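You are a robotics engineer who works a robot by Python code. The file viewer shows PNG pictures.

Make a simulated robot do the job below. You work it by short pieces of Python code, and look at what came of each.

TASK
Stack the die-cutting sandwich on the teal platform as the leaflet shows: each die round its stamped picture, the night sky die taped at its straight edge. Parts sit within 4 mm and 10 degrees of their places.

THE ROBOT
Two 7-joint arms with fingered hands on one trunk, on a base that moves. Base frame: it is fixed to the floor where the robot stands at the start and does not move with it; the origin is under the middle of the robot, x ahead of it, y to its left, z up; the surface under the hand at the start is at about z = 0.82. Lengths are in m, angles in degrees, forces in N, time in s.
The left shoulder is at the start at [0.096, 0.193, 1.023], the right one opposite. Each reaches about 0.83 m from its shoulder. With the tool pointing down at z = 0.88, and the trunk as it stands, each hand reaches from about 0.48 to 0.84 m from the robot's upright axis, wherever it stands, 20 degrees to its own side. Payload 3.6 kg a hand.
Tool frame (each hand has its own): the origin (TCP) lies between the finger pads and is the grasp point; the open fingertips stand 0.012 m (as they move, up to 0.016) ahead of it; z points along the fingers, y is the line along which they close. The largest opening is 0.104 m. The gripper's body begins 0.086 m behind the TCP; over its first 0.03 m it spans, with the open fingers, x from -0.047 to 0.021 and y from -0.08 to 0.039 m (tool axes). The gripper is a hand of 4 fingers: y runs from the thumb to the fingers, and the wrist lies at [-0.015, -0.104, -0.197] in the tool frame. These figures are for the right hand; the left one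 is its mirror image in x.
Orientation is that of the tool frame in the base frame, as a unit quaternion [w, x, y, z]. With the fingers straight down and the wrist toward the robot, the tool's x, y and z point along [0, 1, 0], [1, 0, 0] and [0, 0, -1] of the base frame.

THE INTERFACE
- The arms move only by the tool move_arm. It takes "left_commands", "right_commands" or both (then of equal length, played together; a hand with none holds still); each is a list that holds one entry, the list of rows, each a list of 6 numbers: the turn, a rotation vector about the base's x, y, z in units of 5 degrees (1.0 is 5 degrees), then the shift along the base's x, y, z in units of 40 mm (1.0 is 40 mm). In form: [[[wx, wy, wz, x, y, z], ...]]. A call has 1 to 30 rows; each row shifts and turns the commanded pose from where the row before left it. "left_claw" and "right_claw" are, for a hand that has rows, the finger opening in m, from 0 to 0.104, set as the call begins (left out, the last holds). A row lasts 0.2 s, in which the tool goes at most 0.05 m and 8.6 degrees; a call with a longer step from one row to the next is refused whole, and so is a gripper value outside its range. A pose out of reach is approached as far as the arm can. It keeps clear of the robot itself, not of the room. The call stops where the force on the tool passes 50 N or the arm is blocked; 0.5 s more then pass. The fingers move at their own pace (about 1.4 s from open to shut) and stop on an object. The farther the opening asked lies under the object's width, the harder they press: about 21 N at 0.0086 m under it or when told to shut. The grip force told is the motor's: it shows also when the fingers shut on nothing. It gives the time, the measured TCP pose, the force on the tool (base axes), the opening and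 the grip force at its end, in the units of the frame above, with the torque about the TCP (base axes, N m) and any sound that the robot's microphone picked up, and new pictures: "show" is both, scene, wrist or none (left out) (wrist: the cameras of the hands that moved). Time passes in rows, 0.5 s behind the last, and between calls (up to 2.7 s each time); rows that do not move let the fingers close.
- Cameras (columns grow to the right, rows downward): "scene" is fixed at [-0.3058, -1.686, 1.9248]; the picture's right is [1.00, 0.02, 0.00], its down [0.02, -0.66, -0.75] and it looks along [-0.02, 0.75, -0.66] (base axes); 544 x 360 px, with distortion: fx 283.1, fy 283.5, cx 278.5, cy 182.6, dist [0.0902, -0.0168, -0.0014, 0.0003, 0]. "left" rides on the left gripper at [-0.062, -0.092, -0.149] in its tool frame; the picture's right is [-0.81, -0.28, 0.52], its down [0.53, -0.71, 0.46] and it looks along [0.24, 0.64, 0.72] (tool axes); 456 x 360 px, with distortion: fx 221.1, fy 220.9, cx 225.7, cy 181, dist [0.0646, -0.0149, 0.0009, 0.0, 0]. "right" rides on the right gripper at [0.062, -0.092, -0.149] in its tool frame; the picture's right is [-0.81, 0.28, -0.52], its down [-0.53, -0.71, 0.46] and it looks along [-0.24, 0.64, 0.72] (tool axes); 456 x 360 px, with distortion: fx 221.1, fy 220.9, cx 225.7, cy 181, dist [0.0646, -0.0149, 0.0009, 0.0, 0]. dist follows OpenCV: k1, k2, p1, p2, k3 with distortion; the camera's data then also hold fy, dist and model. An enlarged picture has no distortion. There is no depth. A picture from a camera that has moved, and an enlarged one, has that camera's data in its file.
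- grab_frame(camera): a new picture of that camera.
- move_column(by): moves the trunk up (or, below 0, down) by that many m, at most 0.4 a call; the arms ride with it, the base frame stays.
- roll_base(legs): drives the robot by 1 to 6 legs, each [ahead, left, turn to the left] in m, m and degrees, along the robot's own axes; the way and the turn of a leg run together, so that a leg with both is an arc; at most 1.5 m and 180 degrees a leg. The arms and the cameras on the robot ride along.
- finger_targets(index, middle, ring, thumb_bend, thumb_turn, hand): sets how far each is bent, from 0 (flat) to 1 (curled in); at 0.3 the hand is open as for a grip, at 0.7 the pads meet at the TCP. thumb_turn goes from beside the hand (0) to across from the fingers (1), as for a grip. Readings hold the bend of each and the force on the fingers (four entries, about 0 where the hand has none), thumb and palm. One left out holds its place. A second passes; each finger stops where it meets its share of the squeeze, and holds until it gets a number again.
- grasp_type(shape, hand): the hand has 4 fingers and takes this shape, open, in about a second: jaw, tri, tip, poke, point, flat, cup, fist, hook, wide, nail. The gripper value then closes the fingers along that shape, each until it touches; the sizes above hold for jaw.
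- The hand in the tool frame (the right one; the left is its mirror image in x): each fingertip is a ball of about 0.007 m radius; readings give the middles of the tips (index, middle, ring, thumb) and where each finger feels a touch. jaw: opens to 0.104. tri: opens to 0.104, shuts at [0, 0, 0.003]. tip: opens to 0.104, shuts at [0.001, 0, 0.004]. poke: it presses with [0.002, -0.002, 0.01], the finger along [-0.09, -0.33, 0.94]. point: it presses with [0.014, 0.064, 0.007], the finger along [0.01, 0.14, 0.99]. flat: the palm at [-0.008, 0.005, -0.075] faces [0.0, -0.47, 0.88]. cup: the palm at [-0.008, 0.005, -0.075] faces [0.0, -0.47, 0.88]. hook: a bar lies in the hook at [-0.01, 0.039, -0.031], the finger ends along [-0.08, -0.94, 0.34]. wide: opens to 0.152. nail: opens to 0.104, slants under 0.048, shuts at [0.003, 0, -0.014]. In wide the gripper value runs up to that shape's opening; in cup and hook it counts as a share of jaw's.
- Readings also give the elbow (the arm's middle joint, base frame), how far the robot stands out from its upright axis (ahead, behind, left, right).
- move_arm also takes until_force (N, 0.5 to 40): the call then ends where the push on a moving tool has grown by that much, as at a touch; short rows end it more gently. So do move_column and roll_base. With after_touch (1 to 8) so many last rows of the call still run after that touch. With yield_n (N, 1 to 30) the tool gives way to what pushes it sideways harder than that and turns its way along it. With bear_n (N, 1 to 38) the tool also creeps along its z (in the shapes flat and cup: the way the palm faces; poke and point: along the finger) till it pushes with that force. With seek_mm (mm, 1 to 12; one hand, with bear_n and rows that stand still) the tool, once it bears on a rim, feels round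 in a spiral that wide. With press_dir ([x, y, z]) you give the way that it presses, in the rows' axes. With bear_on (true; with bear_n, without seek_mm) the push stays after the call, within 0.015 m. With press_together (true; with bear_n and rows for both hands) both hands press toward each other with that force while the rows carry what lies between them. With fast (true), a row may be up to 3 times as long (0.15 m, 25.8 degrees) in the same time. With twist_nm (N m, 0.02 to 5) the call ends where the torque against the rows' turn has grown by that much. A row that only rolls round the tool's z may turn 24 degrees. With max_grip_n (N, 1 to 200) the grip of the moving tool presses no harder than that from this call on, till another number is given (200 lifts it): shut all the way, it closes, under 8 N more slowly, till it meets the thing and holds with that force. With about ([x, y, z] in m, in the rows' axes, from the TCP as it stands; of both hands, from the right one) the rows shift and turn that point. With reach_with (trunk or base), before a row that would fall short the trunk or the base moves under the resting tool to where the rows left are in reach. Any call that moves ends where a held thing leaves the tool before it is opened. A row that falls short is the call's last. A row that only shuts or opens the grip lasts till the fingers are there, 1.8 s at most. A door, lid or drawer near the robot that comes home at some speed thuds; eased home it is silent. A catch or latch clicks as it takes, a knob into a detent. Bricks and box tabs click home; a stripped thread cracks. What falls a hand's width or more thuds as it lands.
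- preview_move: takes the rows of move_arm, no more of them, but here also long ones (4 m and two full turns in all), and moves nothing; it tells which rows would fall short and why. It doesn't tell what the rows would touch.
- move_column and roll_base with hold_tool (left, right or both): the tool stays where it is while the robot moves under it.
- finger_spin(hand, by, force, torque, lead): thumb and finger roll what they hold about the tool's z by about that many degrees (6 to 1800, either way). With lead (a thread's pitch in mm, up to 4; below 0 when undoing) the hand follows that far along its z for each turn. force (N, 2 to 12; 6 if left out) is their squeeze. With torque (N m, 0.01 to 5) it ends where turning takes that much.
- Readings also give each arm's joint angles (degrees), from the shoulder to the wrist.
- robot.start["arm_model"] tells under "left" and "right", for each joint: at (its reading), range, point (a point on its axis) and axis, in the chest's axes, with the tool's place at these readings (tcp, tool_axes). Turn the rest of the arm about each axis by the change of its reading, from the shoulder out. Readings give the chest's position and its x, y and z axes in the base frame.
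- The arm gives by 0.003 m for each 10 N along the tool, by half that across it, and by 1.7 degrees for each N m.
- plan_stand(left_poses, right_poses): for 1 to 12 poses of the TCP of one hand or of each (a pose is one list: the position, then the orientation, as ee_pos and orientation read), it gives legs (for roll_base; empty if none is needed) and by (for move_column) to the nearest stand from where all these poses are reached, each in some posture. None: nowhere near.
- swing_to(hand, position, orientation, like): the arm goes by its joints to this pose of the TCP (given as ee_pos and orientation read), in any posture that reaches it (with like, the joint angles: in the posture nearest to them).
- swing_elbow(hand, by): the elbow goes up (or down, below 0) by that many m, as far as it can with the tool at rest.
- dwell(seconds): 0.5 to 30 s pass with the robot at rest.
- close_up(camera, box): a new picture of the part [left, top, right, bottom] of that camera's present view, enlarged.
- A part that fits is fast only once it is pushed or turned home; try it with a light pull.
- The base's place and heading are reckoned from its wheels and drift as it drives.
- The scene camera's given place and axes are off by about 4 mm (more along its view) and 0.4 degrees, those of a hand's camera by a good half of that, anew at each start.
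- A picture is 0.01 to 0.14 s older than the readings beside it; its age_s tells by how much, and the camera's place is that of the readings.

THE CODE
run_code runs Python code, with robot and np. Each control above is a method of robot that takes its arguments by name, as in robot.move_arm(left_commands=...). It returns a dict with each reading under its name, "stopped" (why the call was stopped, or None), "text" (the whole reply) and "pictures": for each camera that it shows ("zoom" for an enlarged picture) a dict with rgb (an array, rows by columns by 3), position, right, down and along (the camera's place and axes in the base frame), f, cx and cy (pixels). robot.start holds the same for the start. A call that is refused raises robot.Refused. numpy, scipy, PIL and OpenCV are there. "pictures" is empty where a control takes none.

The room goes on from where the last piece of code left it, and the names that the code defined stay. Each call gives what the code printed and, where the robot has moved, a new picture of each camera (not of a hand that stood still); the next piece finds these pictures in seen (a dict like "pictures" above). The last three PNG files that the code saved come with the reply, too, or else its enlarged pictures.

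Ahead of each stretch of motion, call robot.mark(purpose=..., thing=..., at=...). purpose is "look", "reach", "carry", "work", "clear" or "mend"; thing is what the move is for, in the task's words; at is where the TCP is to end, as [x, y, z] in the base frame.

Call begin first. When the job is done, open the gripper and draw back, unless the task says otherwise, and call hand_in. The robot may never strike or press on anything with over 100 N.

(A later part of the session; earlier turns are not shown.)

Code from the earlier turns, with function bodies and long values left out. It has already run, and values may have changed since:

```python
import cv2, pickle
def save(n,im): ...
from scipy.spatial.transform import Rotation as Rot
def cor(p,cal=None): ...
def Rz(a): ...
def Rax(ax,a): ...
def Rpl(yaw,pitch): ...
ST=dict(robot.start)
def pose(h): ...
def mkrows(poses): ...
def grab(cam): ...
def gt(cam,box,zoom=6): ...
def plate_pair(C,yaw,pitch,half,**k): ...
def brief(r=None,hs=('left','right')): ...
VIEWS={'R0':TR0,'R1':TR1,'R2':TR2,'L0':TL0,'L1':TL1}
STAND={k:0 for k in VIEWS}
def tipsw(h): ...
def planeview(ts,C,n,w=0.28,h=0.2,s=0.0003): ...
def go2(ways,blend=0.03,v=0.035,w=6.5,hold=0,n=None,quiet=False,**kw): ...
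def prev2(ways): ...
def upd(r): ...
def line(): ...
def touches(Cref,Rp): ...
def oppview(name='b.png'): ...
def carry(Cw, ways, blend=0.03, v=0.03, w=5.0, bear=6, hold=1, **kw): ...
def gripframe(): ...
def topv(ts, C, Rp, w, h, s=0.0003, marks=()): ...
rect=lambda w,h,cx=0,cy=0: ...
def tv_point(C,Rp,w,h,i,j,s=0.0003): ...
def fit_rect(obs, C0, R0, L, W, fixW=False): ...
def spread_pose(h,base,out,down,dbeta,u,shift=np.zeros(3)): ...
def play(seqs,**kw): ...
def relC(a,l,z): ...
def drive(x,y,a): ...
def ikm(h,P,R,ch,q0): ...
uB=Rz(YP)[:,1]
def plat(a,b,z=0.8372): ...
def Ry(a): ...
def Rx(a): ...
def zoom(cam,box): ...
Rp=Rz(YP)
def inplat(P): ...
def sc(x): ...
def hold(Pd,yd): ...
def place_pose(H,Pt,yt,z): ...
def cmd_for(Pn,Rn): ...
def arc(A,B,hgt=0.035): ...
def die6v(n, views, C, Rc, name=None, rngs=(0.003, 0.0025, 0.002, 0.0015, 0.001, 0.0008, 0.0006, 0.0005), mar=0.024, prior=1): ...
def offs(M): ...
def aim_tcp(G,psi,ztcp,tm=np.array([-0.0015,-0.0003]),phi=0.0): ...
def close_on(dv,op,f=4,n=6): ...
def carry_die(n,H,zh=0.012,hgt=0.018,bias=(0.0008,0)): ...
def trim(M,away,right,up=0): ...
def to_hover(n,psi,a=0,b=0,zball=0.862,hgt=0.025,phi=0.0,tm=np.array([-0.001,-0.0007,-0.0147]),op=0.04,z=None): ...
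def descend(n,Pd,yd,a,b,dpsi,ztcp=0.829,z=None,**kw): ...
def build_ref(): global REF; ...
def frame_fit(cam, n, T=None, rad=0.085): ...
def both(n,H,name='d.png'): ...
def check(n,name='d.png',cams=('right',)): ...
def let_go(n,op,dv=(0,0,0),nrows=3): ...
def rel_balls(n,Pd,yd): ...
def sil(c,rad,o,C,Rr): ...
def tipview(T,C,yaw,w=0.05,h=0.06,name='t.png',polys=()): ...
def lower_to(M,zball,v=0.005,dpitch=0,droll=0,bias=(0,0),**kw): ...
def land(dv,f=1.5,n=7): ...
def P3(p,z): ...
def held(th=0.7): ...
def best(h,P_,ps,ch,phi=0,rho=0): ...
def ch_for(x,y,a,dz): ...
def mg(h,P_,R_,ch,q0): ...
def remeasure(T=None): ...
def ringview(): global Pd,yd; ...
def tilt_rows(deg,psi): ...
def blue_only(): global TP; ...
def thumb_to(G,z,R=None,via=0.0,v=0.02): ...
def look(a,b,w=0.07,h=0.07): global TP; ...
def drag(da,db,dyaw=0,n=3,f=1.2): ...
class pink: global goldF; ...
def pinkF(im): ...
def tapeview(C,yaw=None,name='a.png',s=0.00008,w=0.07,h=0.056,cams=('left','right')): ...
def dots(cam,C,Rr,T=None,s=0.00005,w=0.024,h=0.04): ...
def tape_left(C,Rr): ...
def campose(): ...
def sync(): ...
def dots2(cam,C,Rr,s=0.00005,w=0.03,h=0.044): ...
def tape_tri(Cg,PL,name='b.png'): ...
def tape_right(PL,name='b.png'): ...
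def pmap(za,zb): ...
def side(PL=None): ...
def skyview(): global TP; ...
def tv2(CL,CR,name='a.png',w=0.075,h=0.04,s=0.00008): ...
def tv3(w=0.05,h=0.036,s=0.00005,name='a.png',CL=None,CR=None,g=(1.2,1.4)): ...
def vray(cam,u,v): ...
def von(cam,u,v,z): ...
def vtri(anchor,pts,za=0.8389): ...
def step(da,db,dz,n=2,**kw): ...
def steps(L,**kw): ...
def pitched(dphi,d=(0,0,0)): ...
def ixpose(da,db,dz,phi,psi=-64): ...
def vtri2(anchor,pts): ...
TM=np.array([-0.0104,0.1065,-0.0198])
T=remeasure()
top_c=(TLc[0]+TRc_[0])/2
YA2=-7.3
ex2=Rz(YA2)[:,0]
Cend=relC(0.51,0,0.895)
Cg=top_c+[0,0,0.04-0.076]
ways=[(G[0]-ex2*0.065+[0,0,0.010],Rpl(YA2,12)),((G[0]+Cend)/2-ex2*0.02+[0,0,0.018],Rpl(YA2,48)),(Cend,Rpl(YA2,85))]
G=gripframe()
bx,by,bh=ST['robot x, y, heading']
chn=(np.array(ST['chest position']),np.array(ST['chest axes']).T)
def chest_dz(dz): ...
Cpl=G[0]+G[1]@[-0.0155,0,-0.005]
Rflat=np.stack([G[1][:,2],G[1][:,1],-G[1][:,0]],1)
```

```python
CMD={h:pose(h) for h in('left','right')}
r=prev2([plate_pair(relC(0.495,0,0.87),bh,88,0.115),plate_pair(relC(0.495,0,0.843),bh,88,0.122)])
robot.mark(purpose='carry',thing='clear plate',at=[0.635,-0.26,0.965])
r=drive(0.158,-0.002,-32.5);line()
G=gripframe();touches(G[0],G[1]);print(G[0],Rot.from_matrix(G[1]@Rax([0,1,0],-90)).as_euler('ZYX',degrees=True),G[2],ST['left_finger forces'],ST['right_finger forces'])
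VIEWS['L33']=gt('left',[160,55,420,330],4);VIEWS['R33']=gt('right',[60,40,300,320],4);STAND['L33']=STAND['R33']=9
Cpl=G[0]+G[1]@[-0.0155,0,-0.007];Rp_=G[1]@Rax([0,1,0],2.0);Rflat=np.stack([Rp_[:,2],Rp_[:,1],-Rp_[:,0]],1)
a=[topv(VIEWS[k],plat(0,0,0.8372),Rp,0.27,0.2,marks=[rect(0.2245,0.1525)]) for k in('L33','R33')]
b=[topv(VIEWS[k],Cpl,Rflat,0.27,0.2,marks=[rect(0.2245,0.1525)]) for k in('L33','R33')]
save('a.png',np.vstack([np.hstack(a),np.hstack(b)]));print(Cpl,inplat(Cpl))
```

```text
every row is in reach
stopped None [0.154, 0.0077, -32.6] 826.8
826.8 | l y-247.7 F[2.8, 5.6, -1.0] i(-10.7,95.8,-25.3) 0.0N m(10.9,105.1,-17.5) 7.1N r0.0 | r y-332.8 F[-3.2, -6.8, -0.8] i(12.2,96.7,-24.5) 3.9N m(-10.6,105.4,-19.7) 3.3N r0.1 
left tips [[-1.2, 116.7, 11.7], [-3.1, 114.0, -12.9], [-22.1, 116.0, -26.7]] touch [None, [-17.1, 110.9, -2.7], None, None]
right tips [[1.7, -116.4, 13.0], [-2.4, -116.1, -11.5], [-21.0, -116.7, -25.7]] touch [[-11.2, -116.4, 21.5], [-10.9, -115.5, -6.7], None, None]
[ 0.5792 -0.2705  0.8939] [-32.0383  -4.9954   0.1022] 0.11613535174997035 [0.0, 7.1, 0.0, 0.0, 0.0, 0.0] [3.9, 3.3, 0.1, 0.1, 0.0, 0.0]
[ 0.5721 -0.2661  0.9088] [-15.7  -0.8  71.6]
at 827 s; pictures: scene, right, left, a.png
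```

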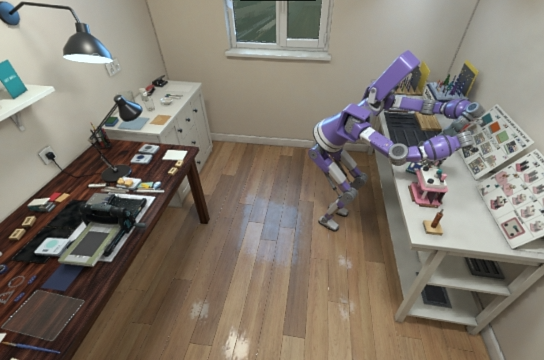

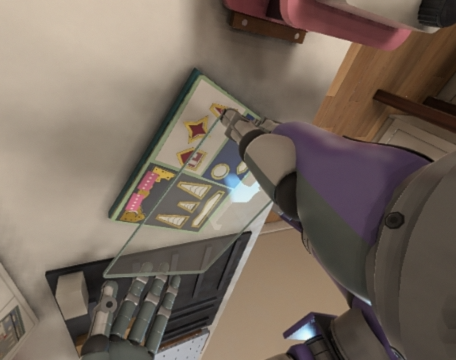

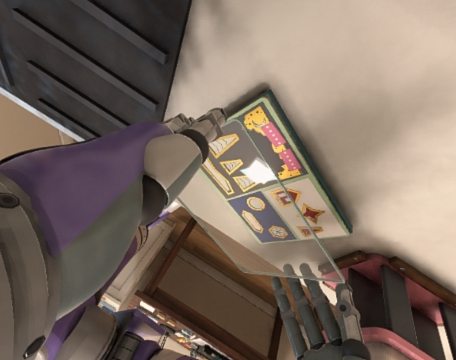

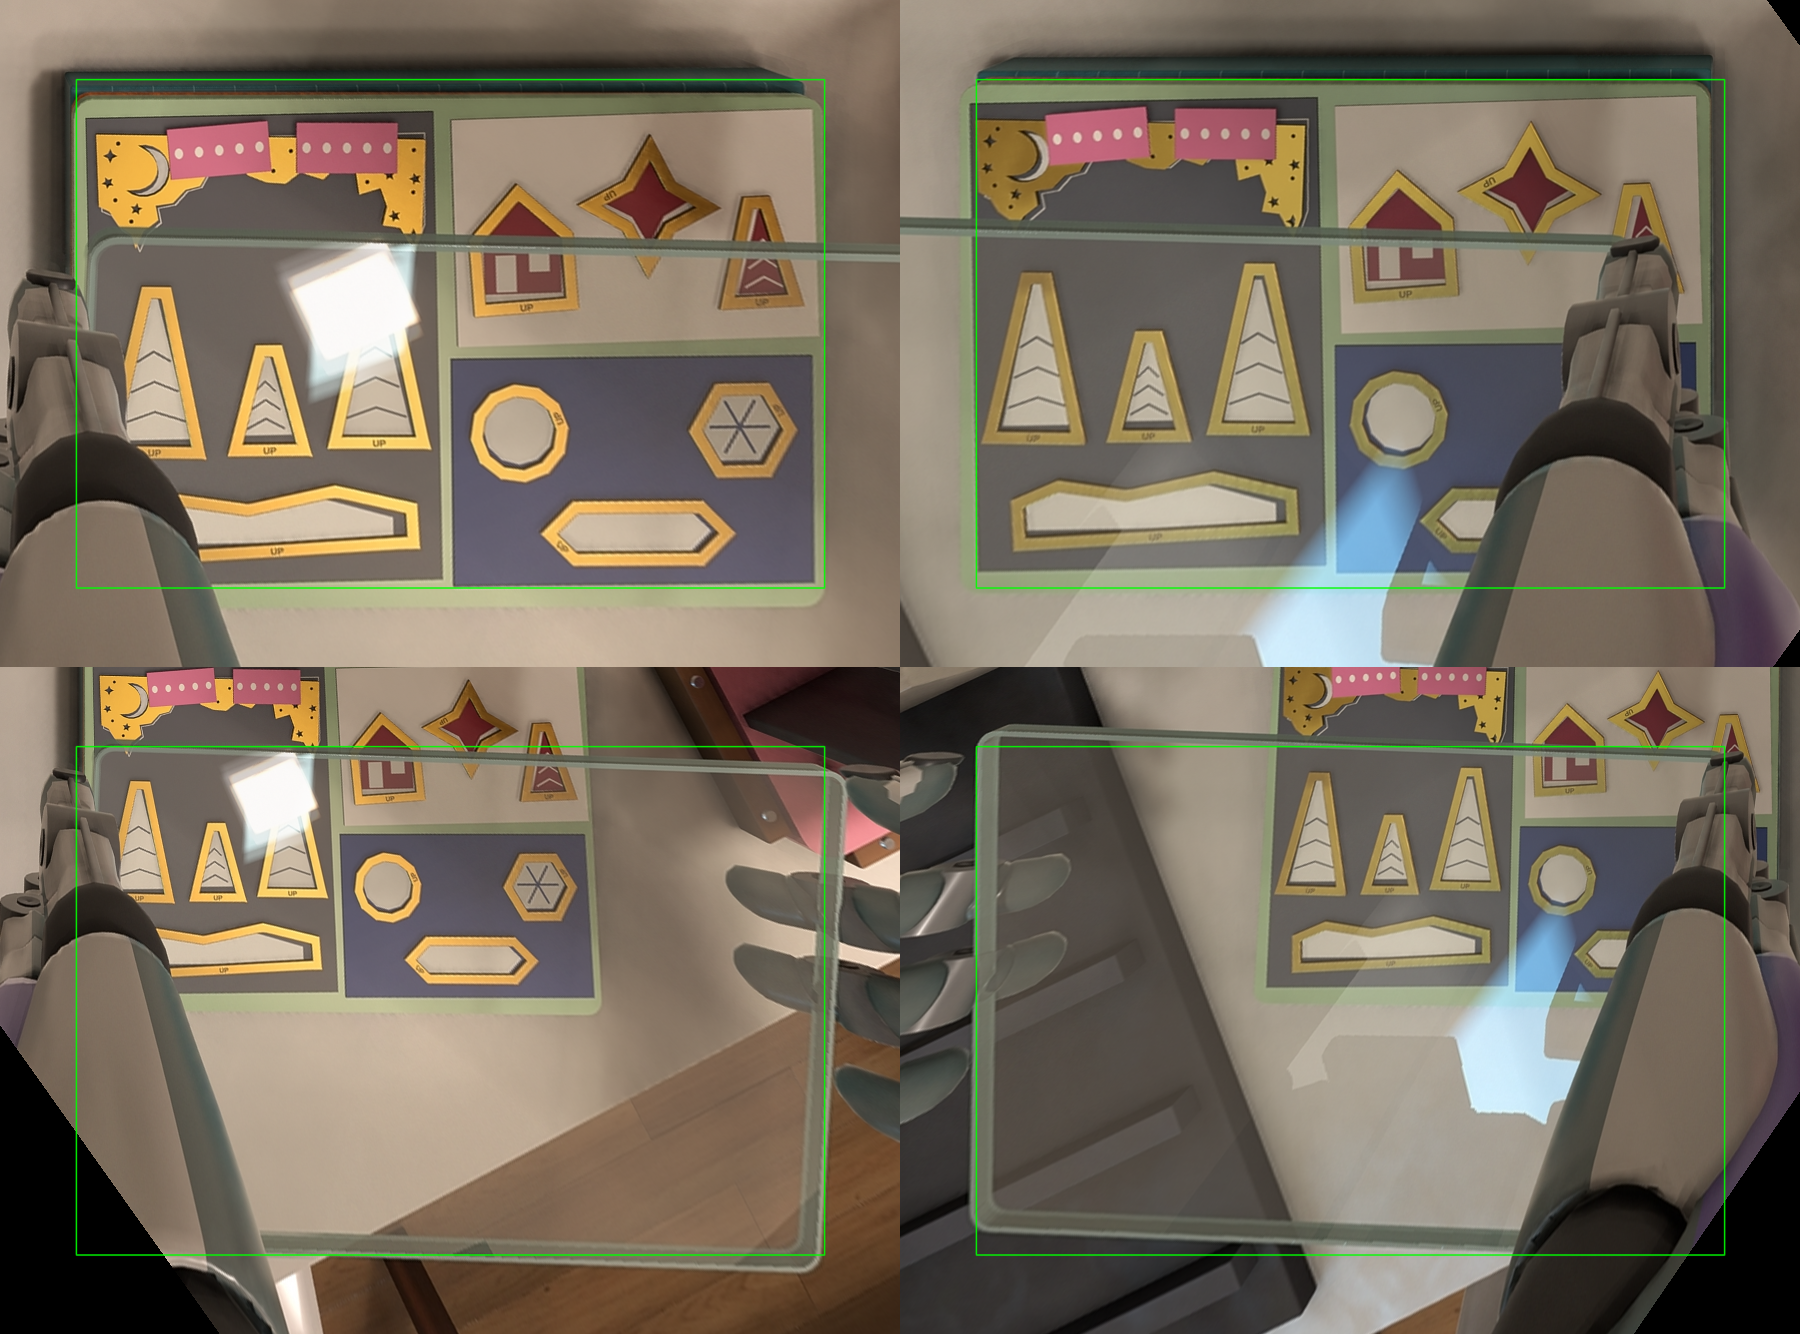

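```python
TREF=T
REFIM=topv(TREF,plat(0,0,0.8379),Rp,0.27,0.2,0.0002)
def gmag(im):
    f=np.log(im.astype(np.float32)+10);f=cv2.GaussianBlur(f,(0,0),1.5)
    return np.sqrt((cv2.Sobel(f,cv2.CV_32F,1,0)**2+cv2.Sobel(f,cv2.CV_32F,0,1)**2).sum(2))
def register(ts):
    # returns a copy of the tiles with the camera moved so that the stack lies where the reference shows it
    s=0.0002;w,h=0.27,0.2;C=plat(0,0,0.8379);ts=[dict(t) for t in ts]
    A=np.clip(gmag(REFIM),0,1.0)
    for it in range(2):
        B=np.clip(gmag(topv(ts,C,Rp,w,h,s)),0,1.0);src=[];dst=[]
        pts=[(a,b) for a in np.arange(-105,106,15) for b in np.arange(-68,69,17)]
        for a,b in pts:
            i=int((w/2+a/1000)/s);j=int((h/2-b/1000)/s);n=50;m=45 if it==0 else 12
            tp=A[j-n:j+n,i-n:i+n];R_=cv2.matchTemplate(B[j-n-m:j+n+m,i-n-m:i+n+m],tp,cv2.TM_CCOEFF_NORMED)
            y,x=np.unravel_index(R_.argmax(),R_.shape)
            if R_.max()>0.6 and 1<x<2*m-1 and 1<y<2*m-1 and min(R_[y,x]-R_[y,max(x-5,0)],R_[y,x]-R_[max(y-5,0),x])>0.06:
                dx=(R_[y,x+1]-R_[y,x-1])/2/(2*R_[y,x]-R_[y,x+1]-R_[y,x-1]);dy=(R_[y+1,x]-R_[y-1,x])/2/(2*R_[y,x]-R_[y+1,x]-R_[y-1,x])
                src.append((a+(x+dx-m)*0.2,b-(y+dy-m)*0.2));dst.append((a,b))
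        M,inl=cv2.estimateAffinePartial2D(np.float32(src),np.float32(dst),method=cv2.RANSAC,ransacReprojThreshold=0.7)
        k=np.hypot(M[0,0],M[1,0]);ang=np.degrees(np.arctan2(M[1,0],M[0,0]))
        o=np.array(cor(ts[0])['position']);q=np.array([-(o-C)@uB0,(o-C)@vB0])*1000;q2=M@np.r_[q,1]
        o2=C-uB0*q2[0]/1000+vB0*q2[1]/1000;o2[2]=C[2]+(o[2]-C[2])*k
        for t in ts:
            t['position']=o2+Rz(ang)@(t['position']-o)
            for ax in('right','down','along'): t[ax]=Rz(ang)@t[ax]
        if it==0: o0=o
    print('  reg n %d/%d'%(inl.sum(),len(src)),'camera shift (right,away,up)',np.round([-(o2-o0)@uB0*1e3,(o2-o0)@vB0*1e3,(o2-o0)[2]*1e3],1))
    return ts,o2-o0
vB0=Rp[:,0].copy();uB0=Rp[:,1].copy();print(np.round(uB-uB0,4))
def plate_views(Cg,Rg,name='a.png',s=0.00025):
    global PV,DOFF
    PV={};ims=[];DOFF=[]
    for cam,box in(('left',[160,55,420,330]),('right',[60,40,300,320])):
        ts,d=register(gt(cam,box,5));PV[cam]=ts;DOFF.append(d)
    DOFF=np.mean(DOFF,0)
    for cam in PV: ims.append(topv(PV[cam],Cg+DOFF,Rg,0.25,0.18,s))
    PV['g']=(Cg+DOFF,Rg,s);save(name,np.uint8(np.clip(np.hstack(ims)*1.15,0,255)))
plate_views(Cpl,Rflat)
```

```text
[0. 0. 0.]
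  reg n 42/54 camera shift (right,away,up) [-0.   3.7 -1.4]
  reg n 54/59 camera shift (right,away,up) [ 3.1 -1.3 -1.4]
at 827 s; pictures: a.png
```

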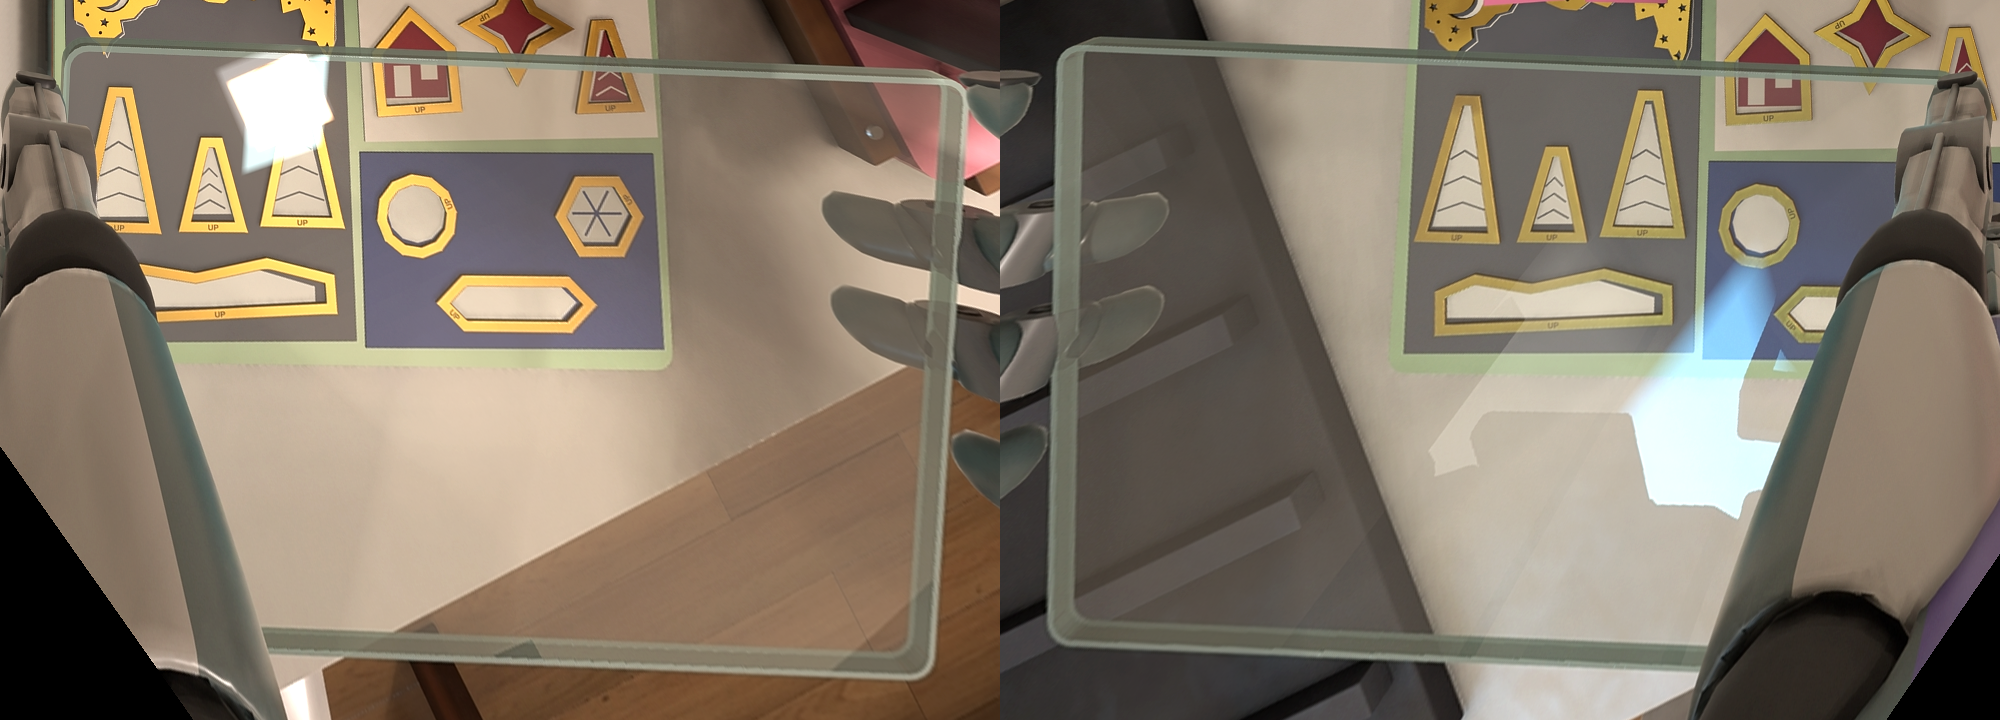

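```python
TGT=plat(-0.8,-1.1,0.8372)
def fit_clear(pl,pr):
    Cg,Rg,s=PV['g'];ob=[]
    for cam,di,pp in(('left',0,pl),('right',1000,pr)):
        for e,l in pp.items():
            for i,j in l: ob.append((np.array(cor(PV[cam][0])['position']),tv_point(Cg,Rg,0.25,0.18,i-di,j,s),e))
    Cf,Rf,Wf,e=fit_rect(ob,Cg,Rg,0.2245,0.1525)
    q=(Cf-TGT)@Rp*1000;an=Rot.from_matrix(Rp.T@Rf).as_euler('ZYX',degrees=True)
    print('plate top: right %.1f away %.1f up %.1f'%(-q[1],q[0],q[2]),'yaw,pitch,roll',np.round(an,2),'W %.1f'%(Wf*1e3),np.round(e,1));return Cf,Rf
Cf,Rf=fit_clear({'far':[(120,48),(930,78)],'right':[(969,100),(938,660)],'near':[(270,653),(900,681)]},{'far':[(1110,46),(1930,77)],'left':[(1057,70),(1049,620)],'near':[(1090,646),(1690,671)]})
print(DOFF,[np.round((tipsw(h)[:3]+DOFF-Cf)@Rf*1000,1).tolist() for h in('left','right')])
# the right hand against the die-cutter
ts=gt('left',[300,230,456,360],4);z=zoom('right',[200,0,456,140]);save('a.png',np.hstack([cv2.resize(zoom('left',[270,220,456,360])['rgb'],(800,600)),cv2.resize(z['rgb'],(1000,600))]))
```

```text
plate top: right -13.6 away 0.7 up 70.3 yaw,pitch,roll [-1.37 -3.69 -0.11] W 152.3 [-0.2 -0.1 -0.   0.   0.1 -0.1  0.2  0.2 -0.   0.  -0.1  0.1 -0. ]
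[ 0.0002 -0.002  -0.0014] [[[15.8, 117.1, -13.4], [-8.6, 113.6, -12.1], [-23.0, 115.0, 6.6]], [[25.1, -115.7, -17.6], [0.5, -116.3, -14.1], [-14.1, -117.5, 4.2]]]
at 827 s; pictures: a.png
```

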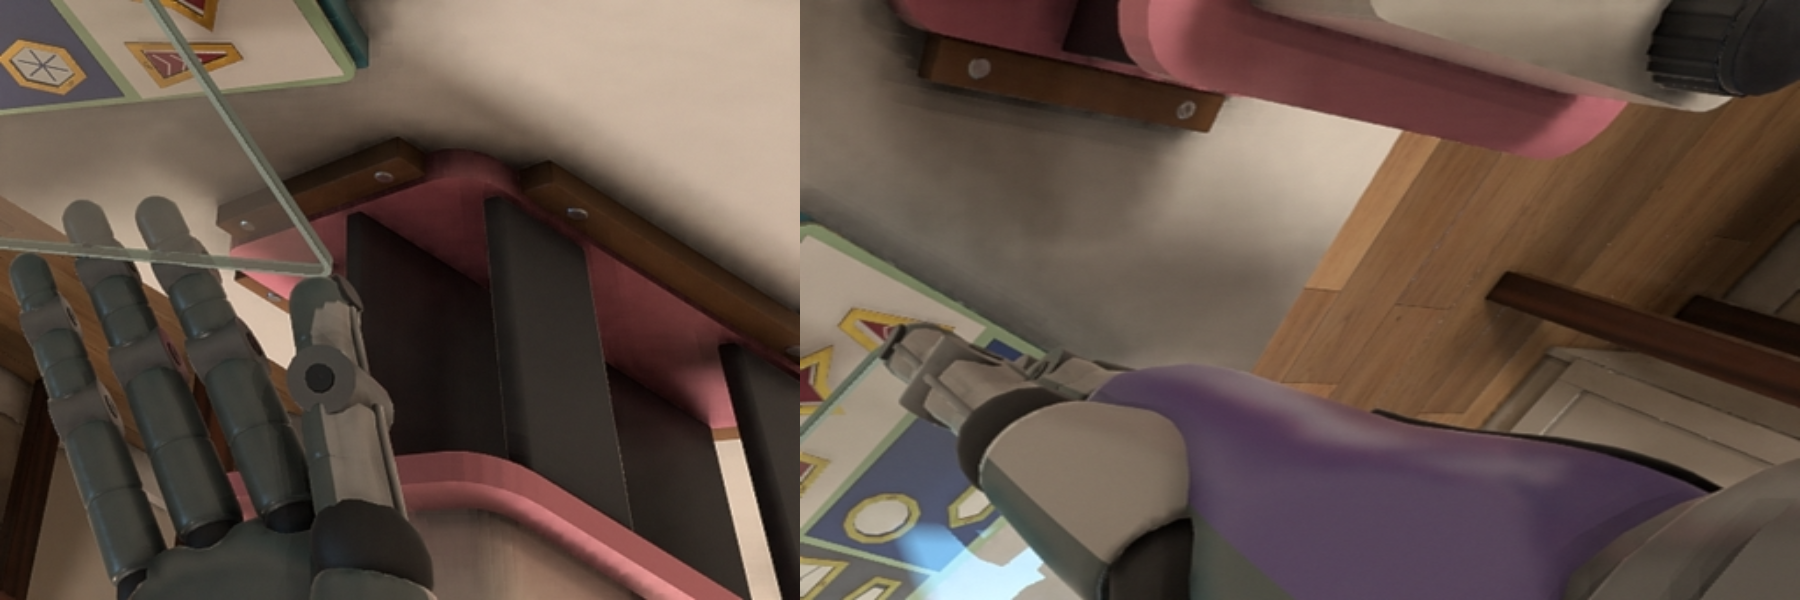

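```python
CMD={h:pose(h) for h in('left','right')}
Cw=(Cf-DOFF,Rf);tgt=TGT-DOFF+[0,0,0.0290];Rt_=Rp@Rx(-0.6)
def moved(C1,R1): return {h:(C1+R1@Rf.T@(CMD[h][0]-Cw[0]),R1@Rf.T@CMD[h][1]) for h in CMD}
ways=[(tgt+[0,0,0.018],Rt_),(tgt,Rt_)]
r=prev2([moved(*w) for w in ways]+[moved(tgt-[0,0,0.010],Rt_)]);assert 'every row' in r['text']
robot.mark(purpose='carry',thing='clear plate',at=np.round(moved(*ways[-1])['left'][0],3).tolist())
r=carry(Cw,ways,blend=0.01,v=0.008,w=1.5,bear=6)
brief();CMD={h:pose(h) for h in('left','right')}
plate_views(tgt,Rt_)
```

```text
every row is in reach
rows 9
829.4 | l y-259.7 F[5.8, 7.5, -0.5] i(-11.7,95.4,-22.9) 6.9N m(10.9,105.1,-17.5) 2.0N r0.0 | r y-343.1 F[-4.4, -7.7, -1.2] i(11.7,97.0,-26.0) 5.4N m(-11.3,107.4,-21.9) 3.7N r0.3 
left pos [0.6319, -0.2597, 0.9201] F [5.8, 7.5, -0.5] open 0.0001 grip 0.0 ff [6.9, 2.0, 0.0, 0.0, 0.0, 0.0] 
   q [111.1, 24.0, -58.7, 64.6, 109.1, -110.6, 147.0] elbow [0.6309, 0.0505, 1.0107]
right pos [0.5828, -0.3431, 0.9209] F [-4.4, -7.7, -1.2] open 0.0 grip 0.1 ff [5.4, 3.7, 0.3, 0.1, 0.1, 0.0] 
   q [111.8, 23.9, -57.1, 59.9, 106.4, -116.3, 140.3] elbow [0.3124, -0.4493, 1.0155]
clock 829.4 base [0.154, 0.0077, -32.6] chest [0.2128, -0.0323, 1.0753]
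  reg n 23/39 camera shift (right,away,up) [ 0.4  2.1 -1.3]
  reg n 40/50 camera shift (right,away,up) [ 1.7 -0.7 -2.6]
at 829 s; pictures: scene, right, left, a.png
```

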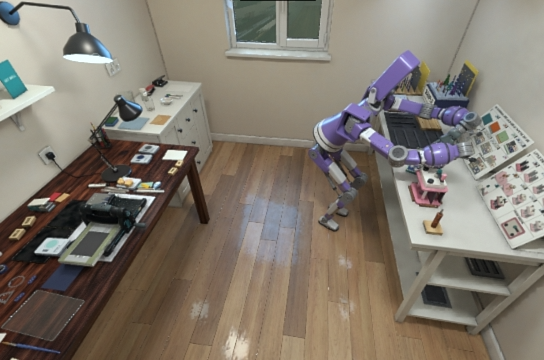

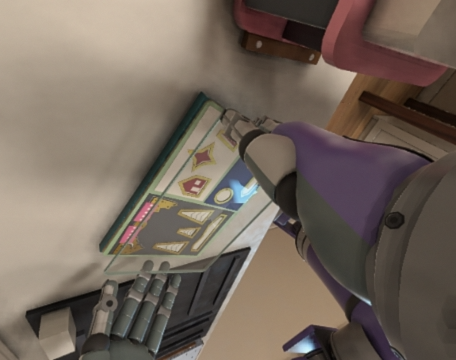

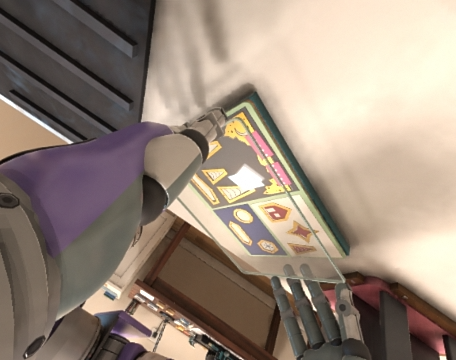

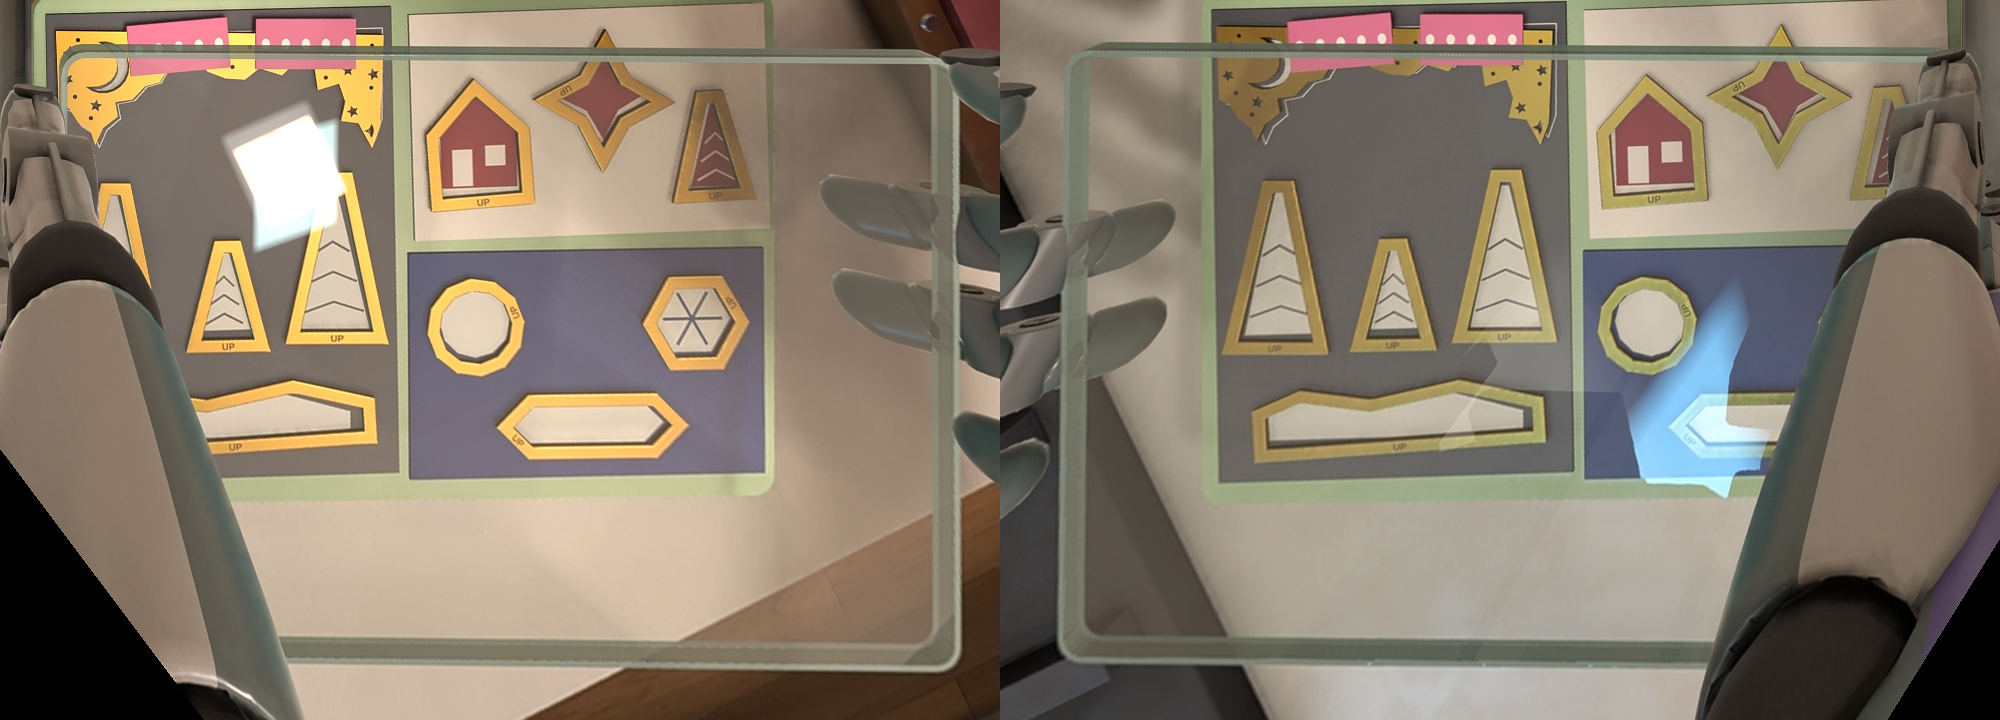

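```python
Cf,Rf=fit_clear({'far':[(110,53),(910,59)],'right':[(959,120),(963,640)],'near':[(300,664),(930,671)]},{'far':[(1110,52),(1900,57)],'left':[(1065,80),(1058,630)],'near':[(1100,664),(1700,671)]})
print(DOFF)
for h in('left','right'):
    o=np.array(cor(PV[h][0])['position'])-np.array(cor(grab(h))['position'])
    print(h,np.round((tipsw(h)[:4]+o-TGT)@Rp*1000,1).tolist(),'rel plate',np.round((tipsw(h)[:2]+o-Cf)@Rf*1000,1).tolist())
touches(Cf-DOFF,Rf);oppview()
```

```text
plate top: right 1.5 away -0.5 up 28.5 yaw,pitch,roll [-0.22  0.35 -0.83] W 151.8 [-0.1 -0.3  0.  -0.   0.3  0.2  0.2  0.2  0.1 -0.1 -0.2 -0.4 -0. ]
[ 0.     -0.0013 -0.002 ]
left [[18.8, 115.3, 12.1], [-6.2, 114.3, 14.4], [-20.6, 116.0, 33.1], [66.6, 119.9, 35.5]] rel plate [[19.0, 117.1, -14.7], [-6.1, 116.0, -12.5]]
right [[23.5, -115.0, 12.3], [-1.8, -116.9, 14.8], [-15.6, -115.0, 33.3], [71.8, -113.7, 35.1]] rel plate [[24.6, -113.1, -17.8], [-0.8, -115.1, -15.5]]
left tips [[17.6, 116.5, -15.4], [-7.5, 115.4, -13.2], [-22.0, 116.8, 5.4]] touch [[25.5, 113.5, -0.3], [-2.5, 112.3, -4.3], None, None]
right tips [[26.0, -112.5, -17.1], [0.6, -114.5, -14.8], [-13.3, -112.9, 3.7]] touch [[34.8, -112.7, -4.1], [5.5, -111.7, -4.9], [-13.7, -111.3, -1.1], None]
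at 829 s; pictures: b.png
```

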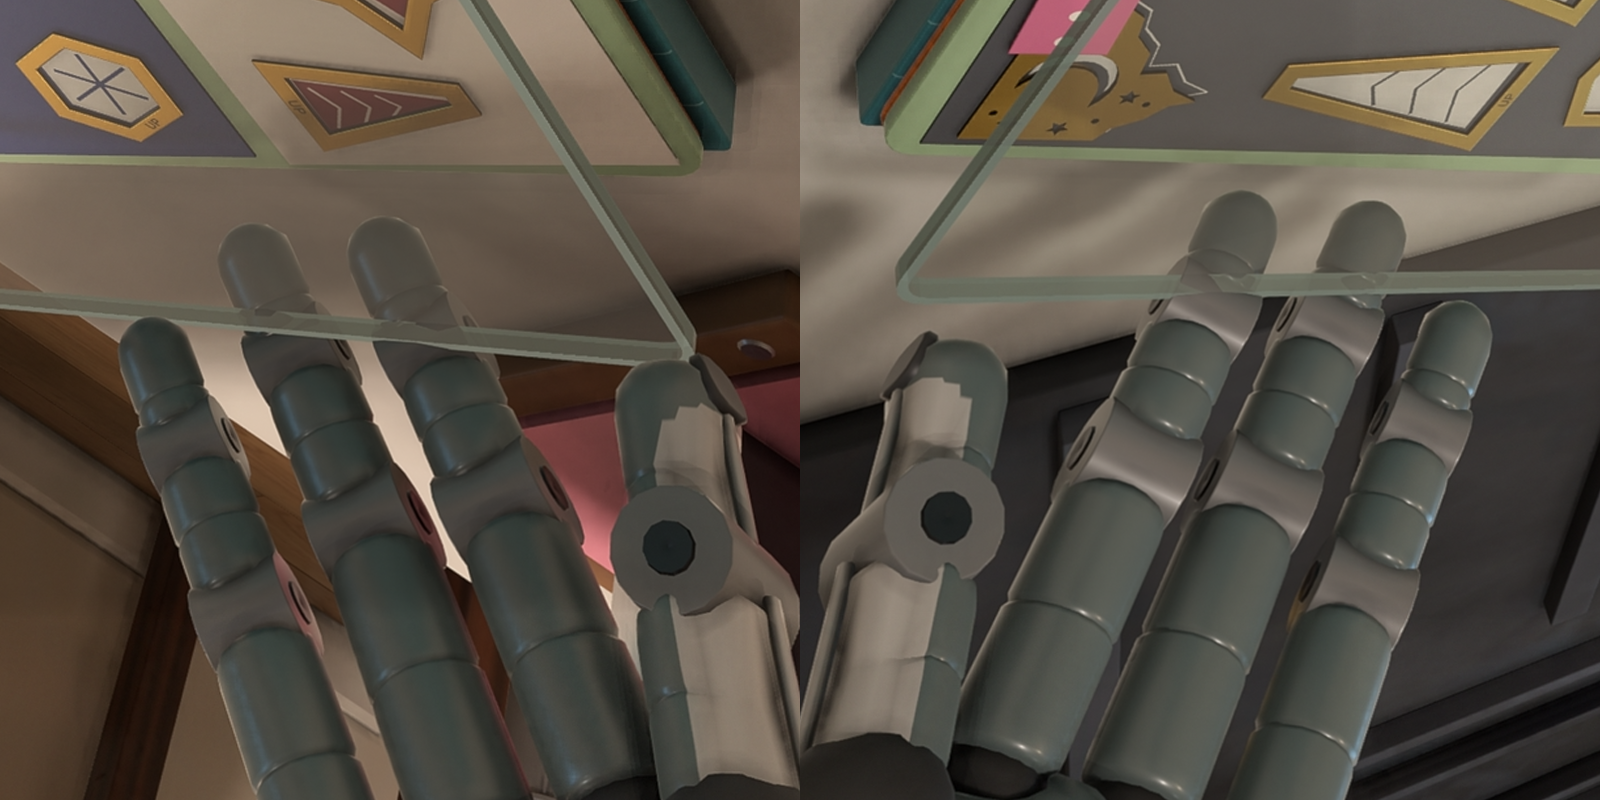

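```python
prof=np.array([(0,0),(0,2.2),(0.5,4.2),(1.5,4.6),(2.5,4.8),(3.3,5.1),(4.0,5.4),(4.7,5.8),(5.4,6.3),(6.0,6.8),(6.7,7.5),(7.5,8.4),(8.5,9.3),(10,9.7),(12,9.7),(14,9.7),(14,9.7)])/1000
base={h:pose(h) for h in('left','right')}
seqs={h:[spread_pose(h,base[h],o,d,min(o,0.008)/0.014*4.0,uB0,vB0*0.0004*min(1,d/0.004)) for o,d in prof] for h in base}
r=robot.preview_move(**{h+'_commands':[mkrows(s)] for h,s in seqs.items()});print(r['text'].split('\n')[0]);assert 'every row' in r['text']
robot.mark(purpose='carry',thing='clear plate',at=np.round(seqs['left'][-1][0],3).tolist())
r=play(seqs);line();touches(TGT-DOFF,Rp)
print([l for l in r['text'].split('\n') if 'sound' in l or 'heard' in l])
for h in CMD: CMD[h]=pose(h)
plate_views(TGT-DOFF+[0,0,0.005],Rp)
```

```text
every row is in reach
832.9 | l y-254.5 F[-0.3, 0.0, 0.7] i(-11.9,96.6,-25.2) 0.0N m(10.1,105.8,-19.0) 0.0N r0.0 | r y-347.7 F[0.6, -0.3, -0.5] i(12.4,96.0,-25.2) 0.0N m(-11.3,105.9,-18.5) 0.1N r0.0 
left tips [[19.0, 125.9, 0.8], [-5.4, 124.1, 3.0], [-20.5, 123.9, 22.1]] touch []
right tips [[25.6, -120.8, 4.4], [-0.8, -120.5, 6.6], [-13.1, -117.1, 25.7]] touch []
[]
  reg n 30/50 camera shift (right,away,up) [1.3 4.4 0.1]
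  reg n 45/62 camera shift (right,away,up) [ 2.2 -1.2 -2.8]
at 833 s; pictures: scene, right, left, a.png
```

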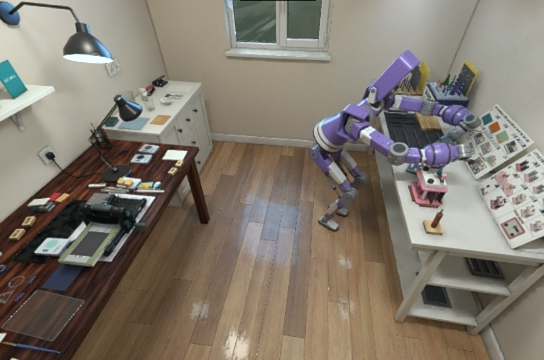

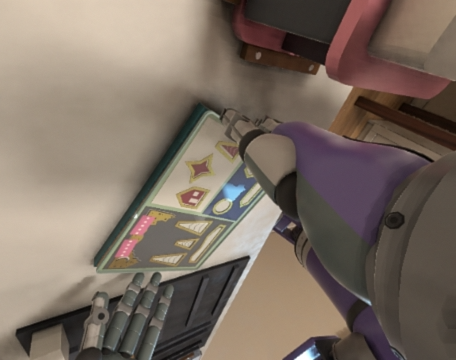

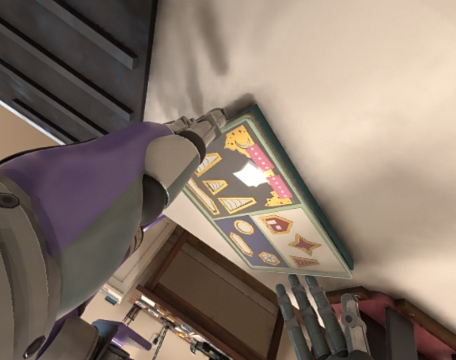

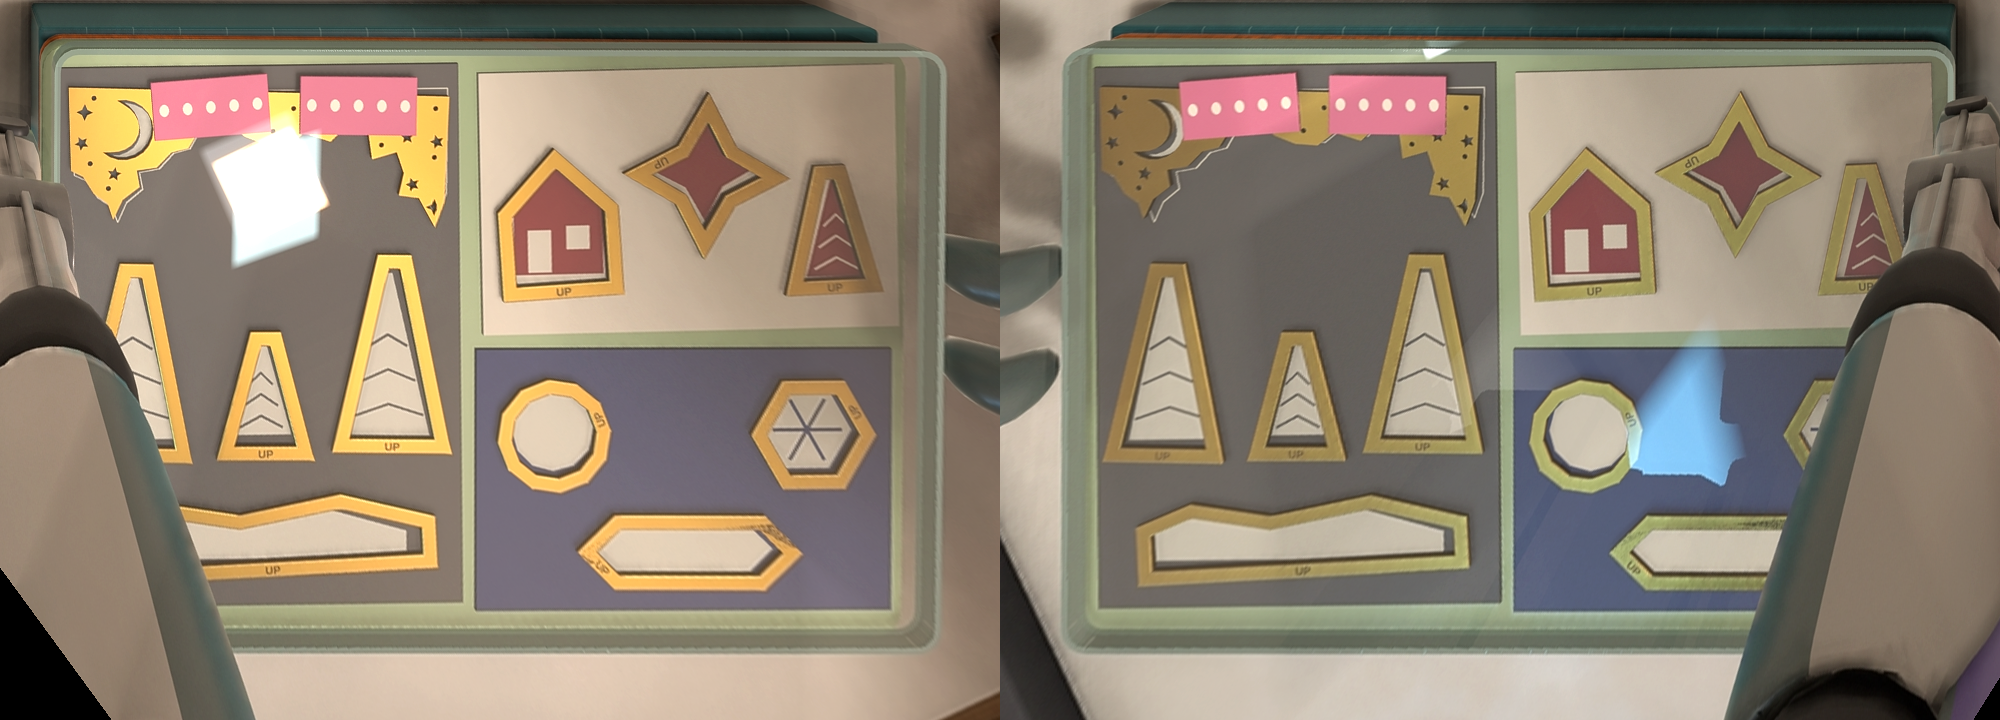

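```python
Cf,Rf=fit_clear({'far':[(100,49),(900,50)],'right':[(946,100),(941,620)],'near':[(260,653),(900,653)]},{'far':[(1110,48),(1900,49)],'left':[(1061,90),(1062,620)],'near':[(1100,653),(1730,653)]})
for h in('left','right'):
    o=np.array(cor(PV[h][0])['position'])-np.array(cor(grab(h))['position'])
    print(h,'tips rel plate',np.round((tipsw(h)[:4]+o-Cf)@Rf*1000,1).tolist())
oppview()
```

```text
plate top: right 1.8 away 1.6 up 4.3 yaw,pitch,roll [-0.17 -0.21  0.12] W 152.8 [-0.2 -0.1 -0.   0.  -0.  -0.   0.1  0.2 -0.   0.   0.   0.   0. ]
left tips rel plate [[20.7, 127.5, -1.8], [-3.8, 125.6, 0.4], [-18.7, 125.4, 19.6], [69.0, 129.7, 20.4]]
right tips rel plate [[22.5, -120.1, -0.6], [-3.9, -119.9, 1.8], [-16.2, -116.6, 20.9], [70.1, -118.8, 21.9]]
at 833 s; pictures: b.png
```

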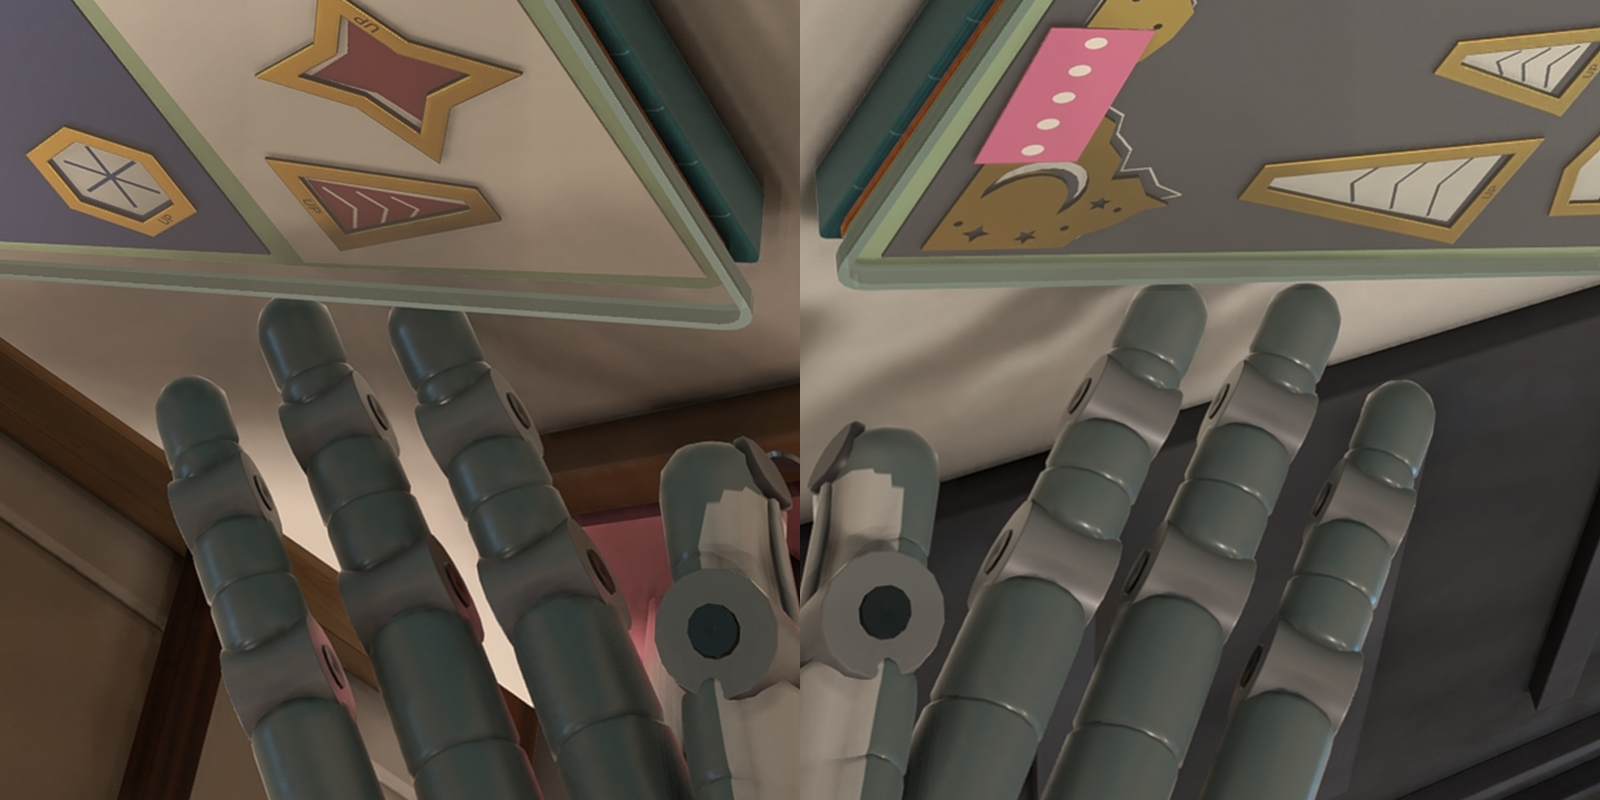

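```python
sg={'left':1,'right':-1}
w1={h:(CMD[h][0]+sg[h]*uB0*0.002+[0,0,0.002],CMD[h][1]) for h in CMD}
w2={h:(CMD[h][0]+sg[h]*uB0*0.002+[0,0,0.05],CMD[h][1]) for h in CMD}
def tilt(h,PR,a):
    T_=PR[0]+PR[1]@(TM*[-sg[h],1,1]);dR=Rp@Ry(a)@Rp.T;return T_+dR@(PR[0]-T_),dR@PR[1]
w3={h:tilt(h,(CMD[h][0]+sg[h]*uB0*0.002-vB0*0.01+[0,0,0.125],CMD[h][1]),-8) for h in CMD}
r=prev2([w1,w2,w3]);assert 'every row' in r['text']
robot.mark(purpose='clear',thing='clear plate',at=np.round(w3['left'][0],3).tolist())
r=go2([w1,w2,w3],blend=0.004,v=0.02,w=4);brief()
ims=[]
for cam,box in(('left',[150,40,400,300]),('right',[60,20,300,280])):
    ts,d=register(gt(cam,box,6));PV[cam]=ts;ims.append(topv(ts,TGT+[0,0,0.001],Rp,0.26,0.19,0.0002))
save('a.png',np.uint8(np.clip(ims[0]*1.1,0,255)));save('b.png',np.uint8(np.clip(ims[1]*1.25,0,255)))
```

```text
every row is in reach
left rows 9 err mm [-3.2  0.4  0.5] deg [-0.14  0.12  0.18]
right rows 9 err mm [-1.5 -0.4  1. ] deg [-0.01 -0.05 -0.26]
left pos [0.6179, -0.2418, 1.0407] F [-0.6, -0.5, -0.7] open 0.0001 grip 0.1 ff [0.0, 0.1, 0.0, 0.1, 0.1, 0.0] 
   q [134.4, 31.4, -77.6, 72.7, 128.1, -104.1, 150.0] elbow [0.6356, 0.0871, 1.1227]
right pos [0.5597, -0.3392, 1.0433] F [0.1, -1.2, 0.0] open 0.0959 grip 0.0 ff [0.1, 0.0, 0.0, 0.1, 0.1, 0.0] 
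   q [137.0, 32.2, -81.5, 68.5, 129.2, -108.2, 142.6] elbow [0.2736, -0.4701, 1.1312]
clock 835.1 base [0.154, 0.0077, -32.6] chest [0.2139, -0.0329, 1.0762]
  reg n 57/67 camera shift (right,away,up) [-0.1  4.3  0.2]
  reg n 69/72 camera shift (right,away,up) [ 1.9 -1.2 -1.1]
at 835 s; pictures: scene, right, left, a.png, b.png
```

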